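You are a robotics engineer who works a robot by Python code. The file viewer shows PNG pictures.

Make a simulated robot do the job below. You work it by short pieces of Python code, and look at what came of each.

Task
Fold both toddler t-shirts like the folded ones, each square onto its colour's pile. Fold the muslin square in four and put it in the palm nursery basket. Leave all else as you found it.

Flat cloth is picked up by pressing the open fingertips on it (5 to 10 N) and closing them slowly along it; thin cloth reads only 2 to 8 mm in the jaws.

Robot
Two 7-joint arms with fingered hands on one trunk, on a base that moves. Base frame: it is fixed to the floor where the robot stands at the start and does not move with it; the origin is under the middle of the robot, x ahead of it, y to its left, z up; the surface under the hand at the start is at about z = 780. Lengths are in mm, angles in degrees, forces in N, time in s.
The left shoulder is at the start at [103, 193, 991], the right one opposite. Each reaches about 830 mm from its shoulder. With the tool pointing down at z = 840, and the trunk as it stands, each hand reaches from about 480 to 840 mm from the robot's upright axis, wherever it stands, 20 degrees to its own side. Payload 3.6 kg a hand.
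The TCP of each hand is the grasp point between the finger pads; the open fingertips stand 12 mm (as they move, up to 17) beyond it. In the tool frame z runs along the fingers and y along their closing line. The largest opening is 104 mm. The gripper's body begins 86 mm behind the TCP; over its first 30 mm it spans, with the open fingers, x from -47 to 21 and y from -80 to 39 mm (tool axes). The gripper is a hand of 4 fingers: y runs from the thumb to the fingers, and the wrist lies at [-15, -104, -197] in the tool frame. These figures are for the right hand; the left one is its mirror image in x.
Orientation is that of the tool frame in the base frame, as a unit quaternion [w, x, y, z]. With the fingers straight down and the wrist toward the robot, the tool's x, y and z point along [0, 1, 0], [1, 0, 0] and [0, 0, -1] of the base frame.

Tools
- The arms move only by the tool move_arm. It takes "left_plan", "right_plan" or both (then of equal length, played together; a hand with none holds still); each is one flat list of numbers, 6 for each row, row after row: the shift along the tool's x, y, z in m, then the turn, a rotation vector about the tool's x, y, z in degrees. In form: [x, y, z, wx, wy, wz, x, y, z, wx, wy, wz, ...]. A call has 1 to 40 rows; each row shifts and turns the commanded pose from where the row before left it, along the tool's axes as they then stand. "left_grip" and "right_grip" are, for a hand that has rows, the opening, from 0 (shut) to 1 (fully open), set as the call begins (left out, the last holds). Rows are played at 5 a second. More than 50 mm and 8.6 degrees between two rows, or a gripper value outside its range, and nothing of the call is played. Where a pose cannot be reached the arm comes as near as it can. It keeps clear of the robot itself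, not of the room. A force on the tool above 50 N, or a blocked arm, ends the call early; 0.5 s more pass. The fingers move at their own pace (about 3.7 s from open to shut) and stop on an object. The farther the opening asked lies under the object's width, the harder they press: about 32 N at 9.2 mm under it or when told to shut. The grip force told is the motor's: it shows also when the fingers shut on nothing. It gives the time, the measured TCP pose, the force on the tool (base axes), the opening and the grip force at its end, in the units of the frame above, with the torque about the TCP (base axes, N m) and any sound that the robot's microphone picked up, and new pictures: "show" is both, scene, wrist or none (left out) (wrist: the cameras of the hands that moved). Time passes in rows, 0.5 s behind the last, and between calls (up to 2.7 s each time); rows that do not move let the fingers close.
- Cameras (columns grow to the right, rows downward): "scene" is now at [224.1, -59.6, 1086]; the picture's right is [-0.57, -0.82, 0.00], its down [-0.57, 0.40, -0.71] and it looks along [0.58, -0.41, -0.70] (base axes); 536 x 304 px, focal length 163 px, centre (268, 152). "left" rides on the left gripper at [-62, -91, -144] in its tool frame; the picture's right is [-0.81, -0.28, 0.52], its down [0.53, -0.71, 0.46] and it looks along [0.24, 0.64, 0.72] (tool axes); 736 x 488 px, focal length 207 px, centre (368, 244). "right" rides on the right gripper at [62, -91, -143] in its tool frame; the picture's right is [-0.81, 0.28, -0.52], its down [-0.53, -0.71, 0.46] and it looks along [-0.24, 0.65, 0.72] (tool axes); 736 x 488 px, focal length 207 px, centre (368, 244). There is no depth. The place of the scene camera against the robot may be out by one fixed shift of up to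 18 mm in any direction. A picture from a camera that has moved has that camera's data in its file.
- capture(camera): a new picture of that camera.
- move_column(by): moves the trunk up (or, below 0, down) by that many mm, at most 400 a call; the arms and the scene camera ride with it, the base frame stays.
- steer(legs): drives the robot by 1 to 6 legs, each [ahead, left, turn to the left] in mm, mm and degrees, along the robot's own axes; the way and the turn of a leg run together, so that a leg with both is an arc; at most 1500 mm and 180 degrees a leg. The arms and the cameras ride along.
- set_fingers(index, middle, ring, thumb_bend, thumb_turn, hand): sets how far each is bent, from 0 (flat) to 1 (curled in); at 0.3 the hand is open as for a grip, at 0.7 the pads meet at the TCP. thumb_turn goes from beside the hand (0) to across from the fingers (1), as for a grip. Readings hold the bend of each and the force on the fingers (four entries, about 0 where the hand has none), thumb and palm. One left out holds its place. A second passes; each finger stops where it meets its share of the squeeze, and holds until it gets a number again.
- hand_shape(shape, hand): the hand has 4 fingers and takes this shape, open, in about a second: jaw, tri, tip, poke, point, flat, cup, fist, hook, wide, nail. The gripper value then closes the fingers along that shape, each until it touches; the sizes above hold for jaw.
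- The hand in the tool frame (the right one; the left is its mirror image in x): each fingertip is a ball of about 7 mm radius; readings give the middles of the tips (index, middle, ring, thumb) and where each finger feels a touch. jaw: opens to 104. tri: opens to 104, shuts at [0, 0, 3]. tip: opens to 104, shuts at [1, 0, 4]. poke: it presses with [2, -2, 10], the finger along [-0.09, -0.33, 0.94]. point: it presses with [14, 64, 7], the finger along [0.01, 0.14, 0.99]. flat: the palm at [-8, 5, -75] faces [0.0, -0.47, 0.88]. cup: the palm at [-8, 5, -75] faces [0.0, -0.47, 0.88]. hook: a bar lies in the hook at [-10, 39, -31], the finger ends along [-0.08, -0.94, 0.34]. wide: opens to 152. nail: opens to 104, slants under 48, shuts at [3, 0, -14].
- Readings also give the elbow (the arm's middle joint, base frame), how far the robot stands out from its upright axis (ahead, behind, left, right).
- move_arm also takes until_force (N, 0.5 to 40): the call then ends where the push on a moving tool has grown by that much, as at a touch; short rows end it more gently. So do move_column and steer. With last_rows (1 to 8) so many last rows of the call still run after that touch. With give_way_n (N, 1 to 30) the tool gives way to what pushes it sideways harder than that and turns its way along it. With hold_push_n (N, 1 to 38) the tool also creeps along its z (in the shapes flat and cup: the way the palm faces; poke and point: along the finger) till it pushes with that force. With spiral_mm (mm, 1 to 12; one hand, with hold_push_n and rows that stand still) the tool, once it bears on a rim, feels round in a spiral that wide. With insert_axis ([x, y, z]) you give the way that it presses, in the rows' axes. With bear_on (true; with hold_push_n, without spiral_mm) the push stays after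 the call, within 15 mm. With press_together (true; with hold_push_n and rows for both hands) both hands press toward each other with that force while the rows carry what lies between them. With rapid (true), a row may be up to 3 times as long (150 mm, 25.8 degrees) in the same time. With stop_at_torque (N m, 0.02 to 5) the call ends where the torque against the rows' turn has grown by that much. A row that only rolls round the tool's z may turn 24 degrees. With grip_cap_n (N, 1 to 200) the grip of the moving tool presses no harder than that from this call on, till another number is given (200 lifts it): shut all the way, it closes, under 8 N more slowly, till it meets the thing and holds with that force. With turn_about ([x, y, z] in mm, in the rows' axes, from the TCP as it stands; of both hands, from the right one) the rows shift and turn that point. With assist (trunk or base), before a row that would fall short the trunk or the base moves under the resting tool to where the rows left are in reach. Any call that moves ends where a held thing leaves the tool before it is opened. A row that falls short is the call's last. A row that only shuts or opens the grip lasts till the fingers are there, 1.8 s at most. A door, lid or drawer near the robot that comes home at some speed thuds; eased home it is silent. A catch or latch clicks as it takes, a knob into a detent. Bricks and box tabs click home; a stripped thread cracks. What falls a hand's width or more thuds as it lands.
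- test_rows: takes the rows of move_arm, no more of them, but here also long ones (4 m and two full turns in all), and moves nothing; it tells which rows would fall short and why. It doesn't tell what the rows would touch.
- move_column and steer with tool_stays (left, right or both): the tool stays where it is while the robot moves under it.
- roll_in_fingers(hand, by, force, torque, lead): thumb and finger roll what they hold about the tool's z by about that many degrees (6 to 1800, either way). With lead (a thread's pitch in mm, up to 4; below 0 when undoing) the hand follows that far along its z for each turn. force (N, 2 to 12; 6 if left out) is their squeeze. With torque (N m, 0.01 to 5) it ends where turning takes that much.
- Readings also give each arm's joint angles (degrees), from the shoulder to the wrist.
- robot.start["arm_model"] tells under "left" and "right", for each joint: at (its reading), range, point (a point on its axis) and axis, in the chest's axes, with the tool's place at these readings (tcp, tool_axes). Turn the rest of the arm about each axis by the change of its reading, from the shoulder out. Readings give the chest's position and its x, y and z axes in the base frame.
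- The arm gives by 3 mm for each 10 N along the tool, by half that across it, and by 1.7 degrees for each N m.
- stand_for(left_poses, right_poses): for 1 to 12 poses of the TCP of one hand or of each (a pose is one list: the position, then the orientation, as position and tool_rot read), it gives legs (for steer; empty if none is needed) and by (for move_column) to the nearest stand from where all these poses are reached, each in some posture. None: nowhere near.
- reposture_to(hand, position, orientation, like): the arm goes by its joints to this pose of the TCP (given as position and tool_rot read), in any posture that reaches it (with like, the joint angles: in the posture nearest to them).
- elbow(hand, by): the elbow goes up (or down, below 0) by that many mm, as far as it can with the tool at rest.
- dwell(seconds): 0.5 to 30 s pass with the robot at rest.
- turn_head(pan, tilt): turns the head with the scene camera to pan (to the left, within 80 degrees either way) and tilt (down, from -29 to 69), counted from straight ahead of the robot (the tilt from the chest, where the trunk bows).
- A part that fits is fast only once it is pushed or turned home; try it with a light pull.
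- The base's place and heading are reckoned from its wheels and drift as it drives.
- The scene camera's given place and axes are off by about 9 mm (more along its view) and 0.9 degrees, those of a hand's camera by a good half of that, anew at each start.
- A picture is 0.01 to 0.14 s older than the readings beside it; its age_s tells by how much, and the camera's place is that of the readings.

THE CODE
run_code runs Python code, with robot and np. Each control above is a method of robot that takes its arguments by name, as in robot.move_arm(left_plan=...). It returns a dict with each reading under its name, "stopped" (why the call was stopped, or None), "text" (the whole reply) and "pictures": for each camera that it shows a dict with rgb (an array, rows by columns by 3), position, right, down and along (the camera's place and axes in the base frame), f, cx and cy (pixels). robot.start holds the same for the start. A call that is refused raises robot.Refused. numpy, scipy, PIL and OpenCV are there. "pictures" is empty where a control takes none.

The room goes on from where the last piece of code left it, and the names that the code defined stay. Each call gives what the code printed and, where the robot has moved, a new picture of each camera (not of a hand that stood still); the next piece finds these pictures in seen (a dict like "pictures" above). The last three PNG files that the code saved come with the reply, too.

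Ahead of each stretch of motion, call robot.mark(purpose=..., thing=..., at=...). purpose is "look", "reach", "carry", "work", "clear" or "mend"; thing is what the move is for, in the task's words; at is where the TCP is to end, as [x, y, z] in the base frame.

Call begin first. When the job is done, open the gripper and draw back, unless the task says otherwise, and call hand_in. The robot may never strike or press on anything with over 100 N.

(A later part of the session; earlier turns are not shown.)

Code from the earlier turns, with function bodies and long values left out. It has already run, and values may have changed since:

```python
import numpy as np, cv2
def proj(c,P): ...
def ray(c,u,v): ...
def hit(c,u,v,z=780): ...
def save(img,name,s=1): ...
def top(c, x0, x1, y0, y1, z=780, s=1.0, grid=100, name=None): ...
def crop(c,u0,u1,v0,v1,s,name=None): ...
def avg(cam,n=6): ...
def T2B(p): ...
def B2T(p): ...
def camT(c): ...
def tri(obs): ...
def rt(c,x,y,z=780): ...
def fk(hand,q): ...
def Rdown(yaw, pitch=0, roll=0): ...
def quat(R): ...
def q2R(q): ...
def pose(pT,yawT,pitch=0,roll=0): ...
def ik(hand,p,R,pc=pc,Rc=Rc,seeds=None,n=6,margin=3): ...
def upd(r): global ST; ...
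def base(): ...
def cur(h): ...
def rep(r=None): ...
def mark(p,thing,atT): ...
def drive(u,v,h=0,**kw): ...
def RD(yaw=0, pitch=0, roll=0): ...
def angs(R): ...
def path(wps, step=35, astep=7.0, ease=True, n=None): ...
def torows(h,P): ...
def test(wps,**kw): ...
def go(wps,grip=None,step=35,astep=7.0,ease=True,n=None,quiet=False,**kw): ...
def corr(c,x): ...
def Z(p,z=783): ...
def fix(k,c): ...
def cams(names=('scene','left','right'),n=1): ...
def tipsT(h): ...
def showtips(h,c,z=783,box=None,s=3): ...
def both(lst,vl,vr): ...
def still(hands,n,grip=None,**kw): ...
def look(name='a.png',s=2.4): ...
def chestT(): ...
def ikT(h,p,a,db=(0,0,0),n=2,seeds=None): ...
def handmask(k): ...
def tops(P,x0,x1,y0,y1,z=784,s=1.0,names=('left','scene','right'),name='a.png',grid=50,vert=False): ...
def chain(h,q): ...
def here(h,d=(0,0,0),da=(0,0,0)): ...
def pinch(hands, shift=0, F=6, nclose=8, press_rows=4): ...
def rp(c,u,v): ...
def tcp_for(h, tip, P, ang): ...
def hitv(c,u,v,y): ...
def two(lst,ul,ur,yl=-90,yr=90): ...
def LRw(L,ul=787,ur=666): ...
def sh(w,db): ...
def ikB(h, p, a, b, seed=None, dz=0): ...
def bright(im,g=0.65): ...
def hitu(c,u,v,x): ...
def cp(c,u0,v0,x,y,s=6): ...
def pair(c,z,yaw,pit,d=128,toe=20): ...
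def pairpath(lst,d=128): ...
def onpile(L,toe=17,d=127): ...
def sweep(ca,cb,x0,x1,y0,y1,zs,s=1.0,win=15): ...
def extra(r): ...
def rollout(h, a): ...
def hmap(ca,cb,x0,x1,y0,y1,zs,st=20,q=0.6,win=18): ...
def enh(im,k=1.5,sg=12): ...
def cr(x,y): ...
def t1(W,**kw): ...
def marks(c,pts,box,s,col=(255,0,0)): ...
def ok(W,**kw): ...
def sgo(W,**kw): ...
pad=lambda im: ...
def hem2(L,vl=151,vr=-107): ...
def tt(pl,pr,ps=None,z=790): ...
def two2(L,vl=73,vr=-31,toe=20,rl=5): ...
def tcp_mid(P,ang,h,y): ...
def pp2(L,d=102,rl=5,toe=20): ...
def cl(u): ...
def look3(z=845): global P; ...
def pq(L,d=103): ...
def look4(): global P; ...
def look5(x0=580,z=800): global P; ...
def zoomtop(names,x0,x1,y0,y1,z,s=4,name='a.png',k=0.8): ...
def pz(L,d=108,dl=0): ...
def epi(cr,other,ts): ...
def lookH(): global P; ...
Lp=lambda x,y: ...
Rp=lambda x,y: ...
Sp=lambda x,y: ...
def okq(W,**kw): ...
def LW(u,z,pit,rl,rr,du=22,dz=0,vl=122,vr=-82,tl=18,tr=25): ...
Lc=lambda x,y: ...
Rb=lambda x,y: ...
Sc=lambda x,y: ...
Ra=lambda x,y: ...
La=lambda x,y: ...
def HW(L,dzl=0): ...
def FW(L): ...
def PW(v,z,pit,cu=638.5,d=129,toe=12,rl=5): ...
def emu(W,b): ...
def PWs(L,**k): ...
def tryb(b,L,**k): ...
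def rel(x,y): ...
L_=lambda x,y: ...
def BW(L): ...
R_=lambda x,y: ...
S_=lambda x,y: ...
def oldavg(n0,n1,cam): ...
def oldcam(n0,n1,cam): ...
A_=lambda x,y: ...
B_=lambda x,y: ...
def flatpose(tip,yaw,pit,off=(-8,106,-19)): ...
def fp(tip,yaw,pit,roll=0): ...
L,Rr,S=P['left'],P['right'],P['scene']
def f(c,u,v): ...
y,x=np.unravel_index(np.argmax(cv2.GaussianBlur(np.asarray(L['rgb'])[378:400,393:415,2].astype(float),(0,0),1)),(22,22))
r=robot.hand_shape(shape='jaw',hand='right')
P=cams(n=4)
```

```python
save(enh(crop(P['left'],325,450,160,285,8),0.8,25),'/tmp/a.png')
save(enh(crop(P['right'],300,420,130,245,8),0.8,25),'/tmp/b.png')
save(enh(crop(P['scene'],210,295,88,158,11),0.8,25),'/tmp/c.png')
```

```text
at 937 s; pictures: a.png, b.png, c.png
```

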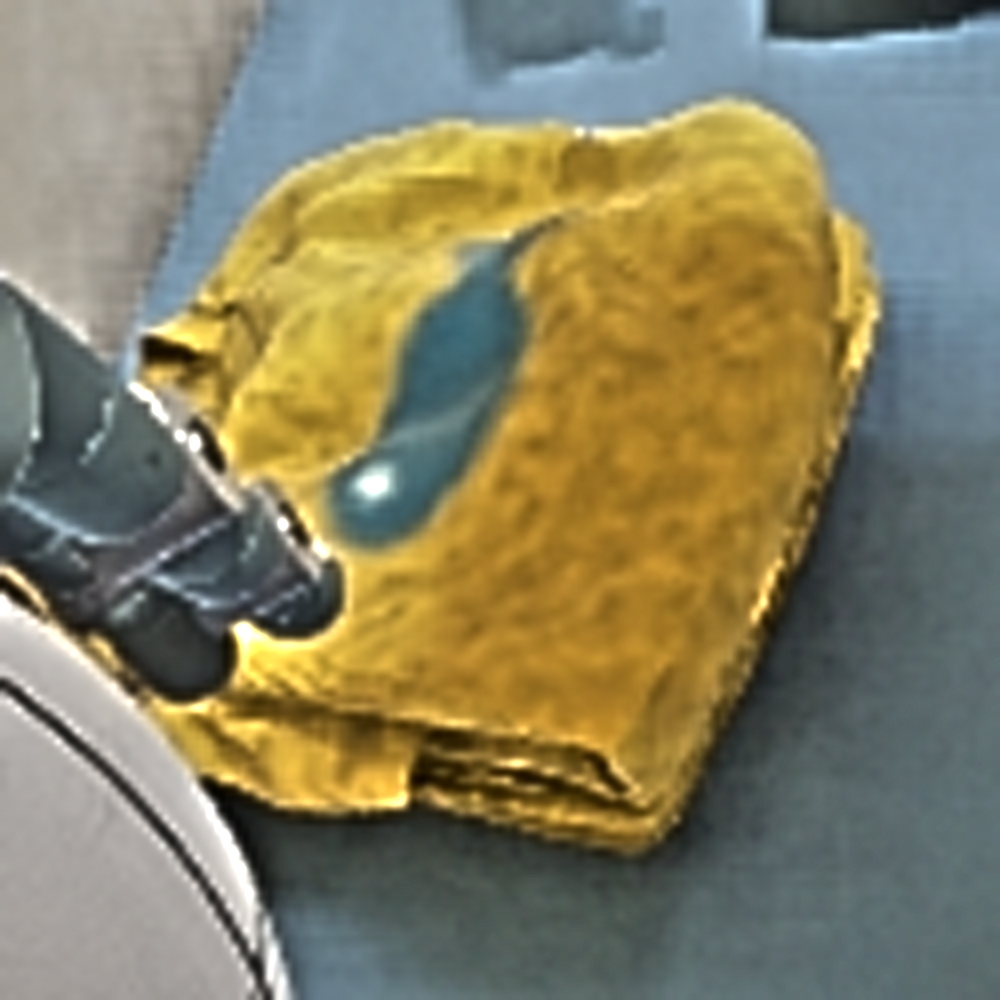

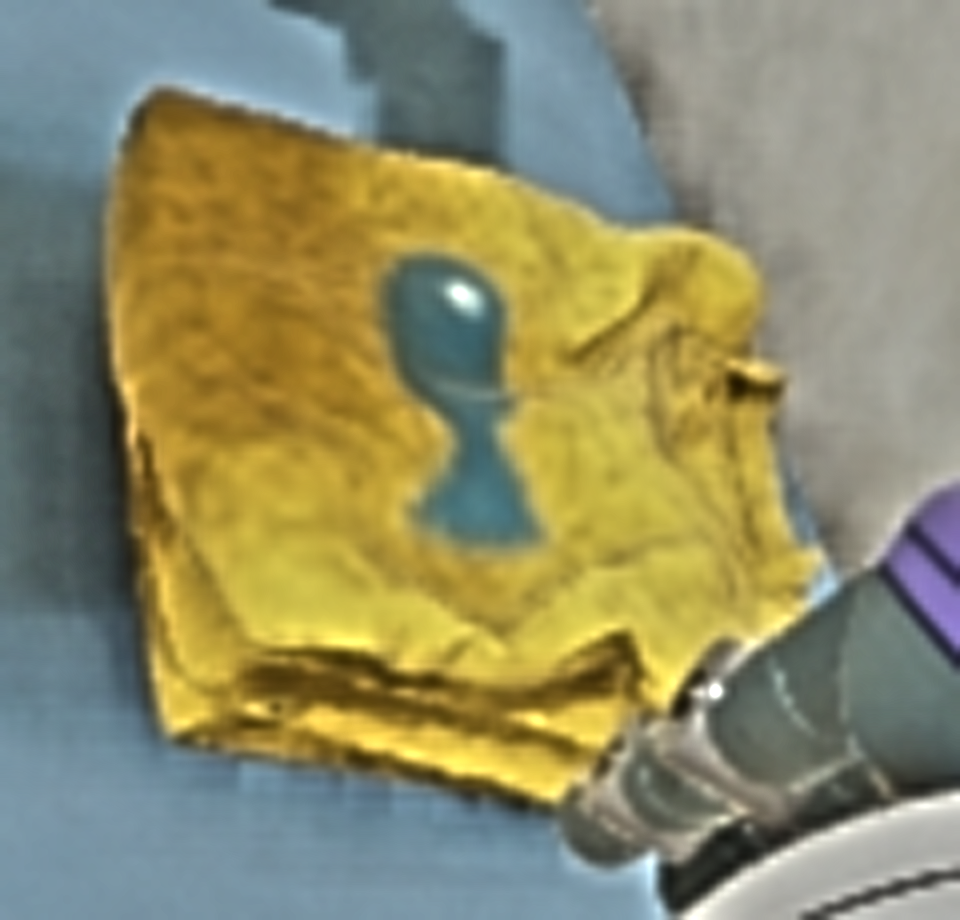

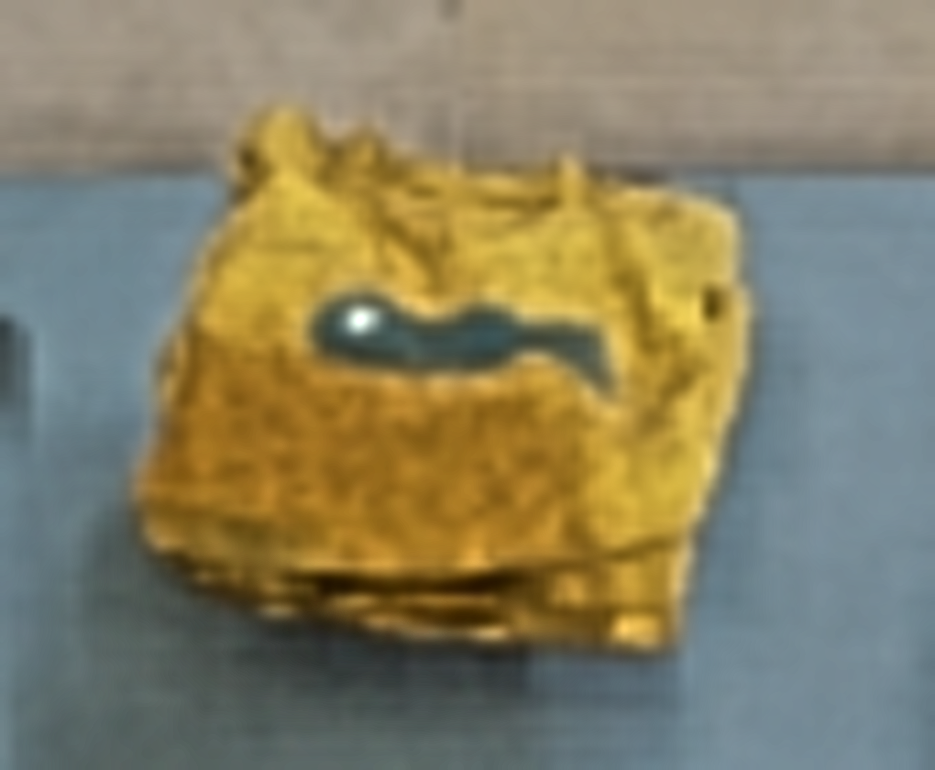

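```python
L2=P['left']
print('cuff corner',tri([cp(L,295,260,608,868,4),cp(L2,325,160,408,805,8)]))
print('bulge',tri([cp(L,295,260,530,893,4),cp(L2,325,160,300,812,8)]))
print('cuff at edge',tri([cp(L,295,260,608,830,4),cp(L2,325,160,418,738,8)]))
print('near-left',tri([cp(L,295,260,880,863,4),cp(L2,325,160,615,765,8)]))
def onz(c,u0,v0,x,y,s,z):
    c_,r_=cp(c,u0,v0,x,y,s);p=np.array(c['position']);return (p+r_*(z-p[2])/r_[2]).round(0)
print('pile near-left at table',onz(L2,325,160,645,855,8,785),onz(L2,325,160,420,812,8,785))
R2=P['right']
print('pile near-right',onz(R2,300,130,170,742,8,785),onz(R2,300,130,555,805,8,785))
print('shirt near-right',tri([cp(R2,300,130,245,660,8),cp(P['scene'],210,88,690,538,11)]))
```

```text
cuff corner (array([ 882.7, -284.6,  830. ]), array([0.4, 0.4]))
bulge (array([ 902.5, -279.5,  834.6]), array([3., 3.]))
cuff at edge (array([ 875.7, -294. ,  844.4]), array([0.9, 0.9]))
near-left (array([ 827.8, -291. ,  847.5]), array([0.4, 0.4]))
pile near-left at table [ 849. -296.  785.] [ 911. -299.  785.]
pile near-right [ 827. -449.  785.] [ 932. -461.  785.]
shirt near-right (array([ 832. , -453.4,  827.4]), array([2.7, 2.7]))
at 937 s; pictures: none, as the robot has not moved
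```

```python
mark('clear','yellow t-shirt',(660,-270,1010))
r=sgo({'left':[[660,-270,1010,-15,0,-8]],'right':[[660,-650,1010,22,0,10]]},grip=1.0)
P=cams(n=4)
print(np.round(proj(P['right'],[[900,400,830]])[0],0))
save(enh(crop(P['right'],60,220,0,90,6),0.8,25),'/tmp/a.png')
save(enh(crop(P['scene'],205,445,85,230,4),0.5,25),'/tmp/b.png')
```

```text
l [ 660.2 -269.8 1008.4] ang [-15.   0.  -8.] F [ 0.7 -0.5 -0.1] w 98.0 gf 0.0 ff [0.1, 0.0, 0.0, 0.0, 0.1, 0.1]
r [ 660.5 -650.  1010.6] ang [22. -0. 10.] F [0.3 0.1 0.1] w 96.5 gf 0.0 ff [0.0, 0.0, 0.0, 0.0, 0.1, 0.1]
t 939.5 base [ 2.493e+02 -4.574e+02  4.000e-01] chest [ 313. -457. 1132.]
[[136.   3.]]
at 945 s; pictures: scene, right, left, a.png, b.png
```

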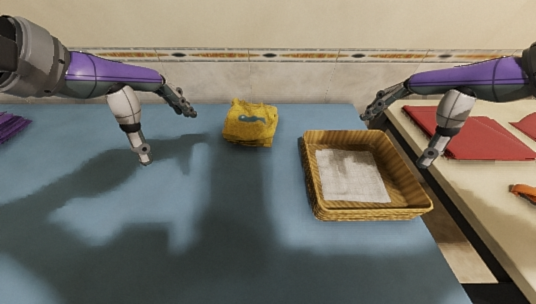

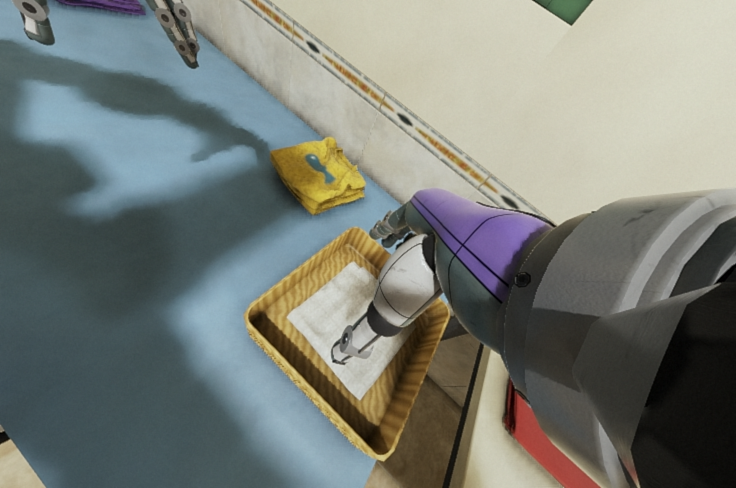

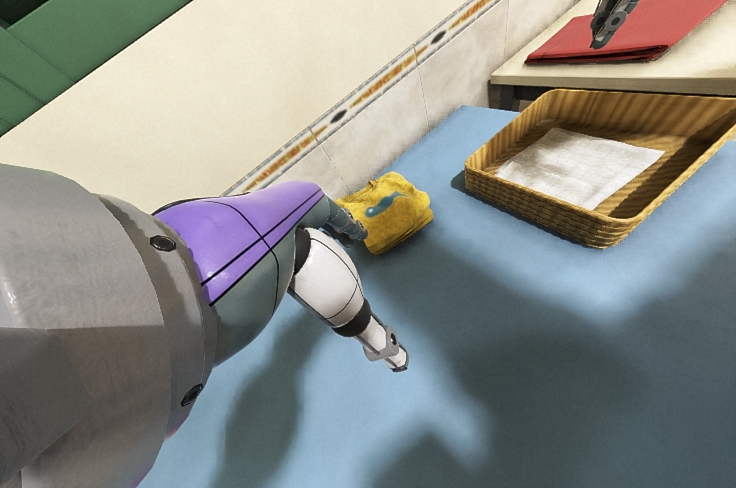

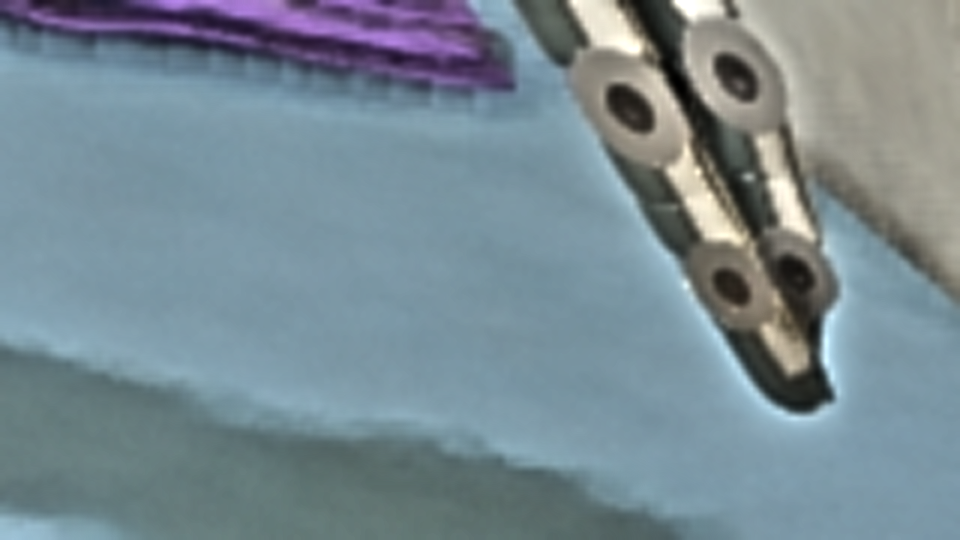

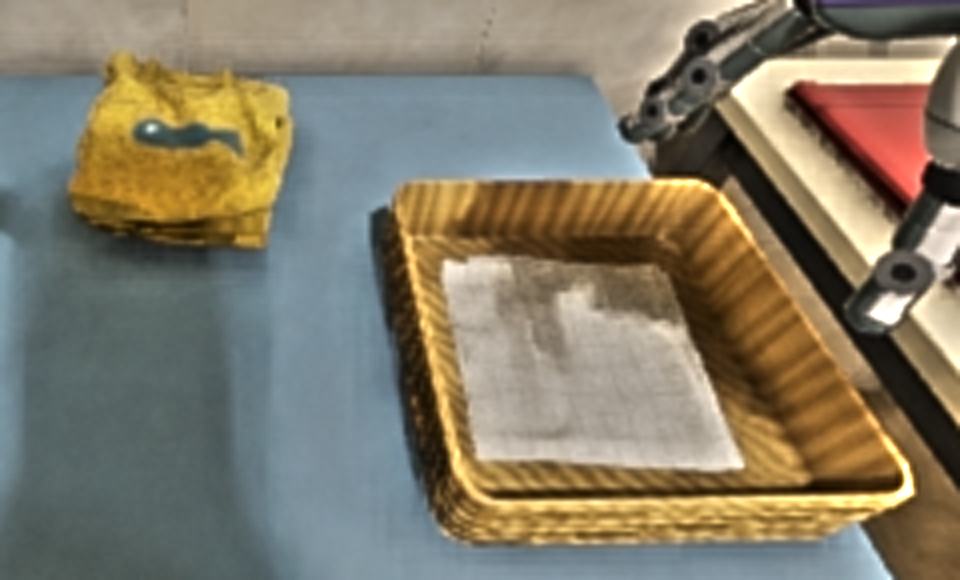

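Request:
hand_in()

```text
Handed in.
```

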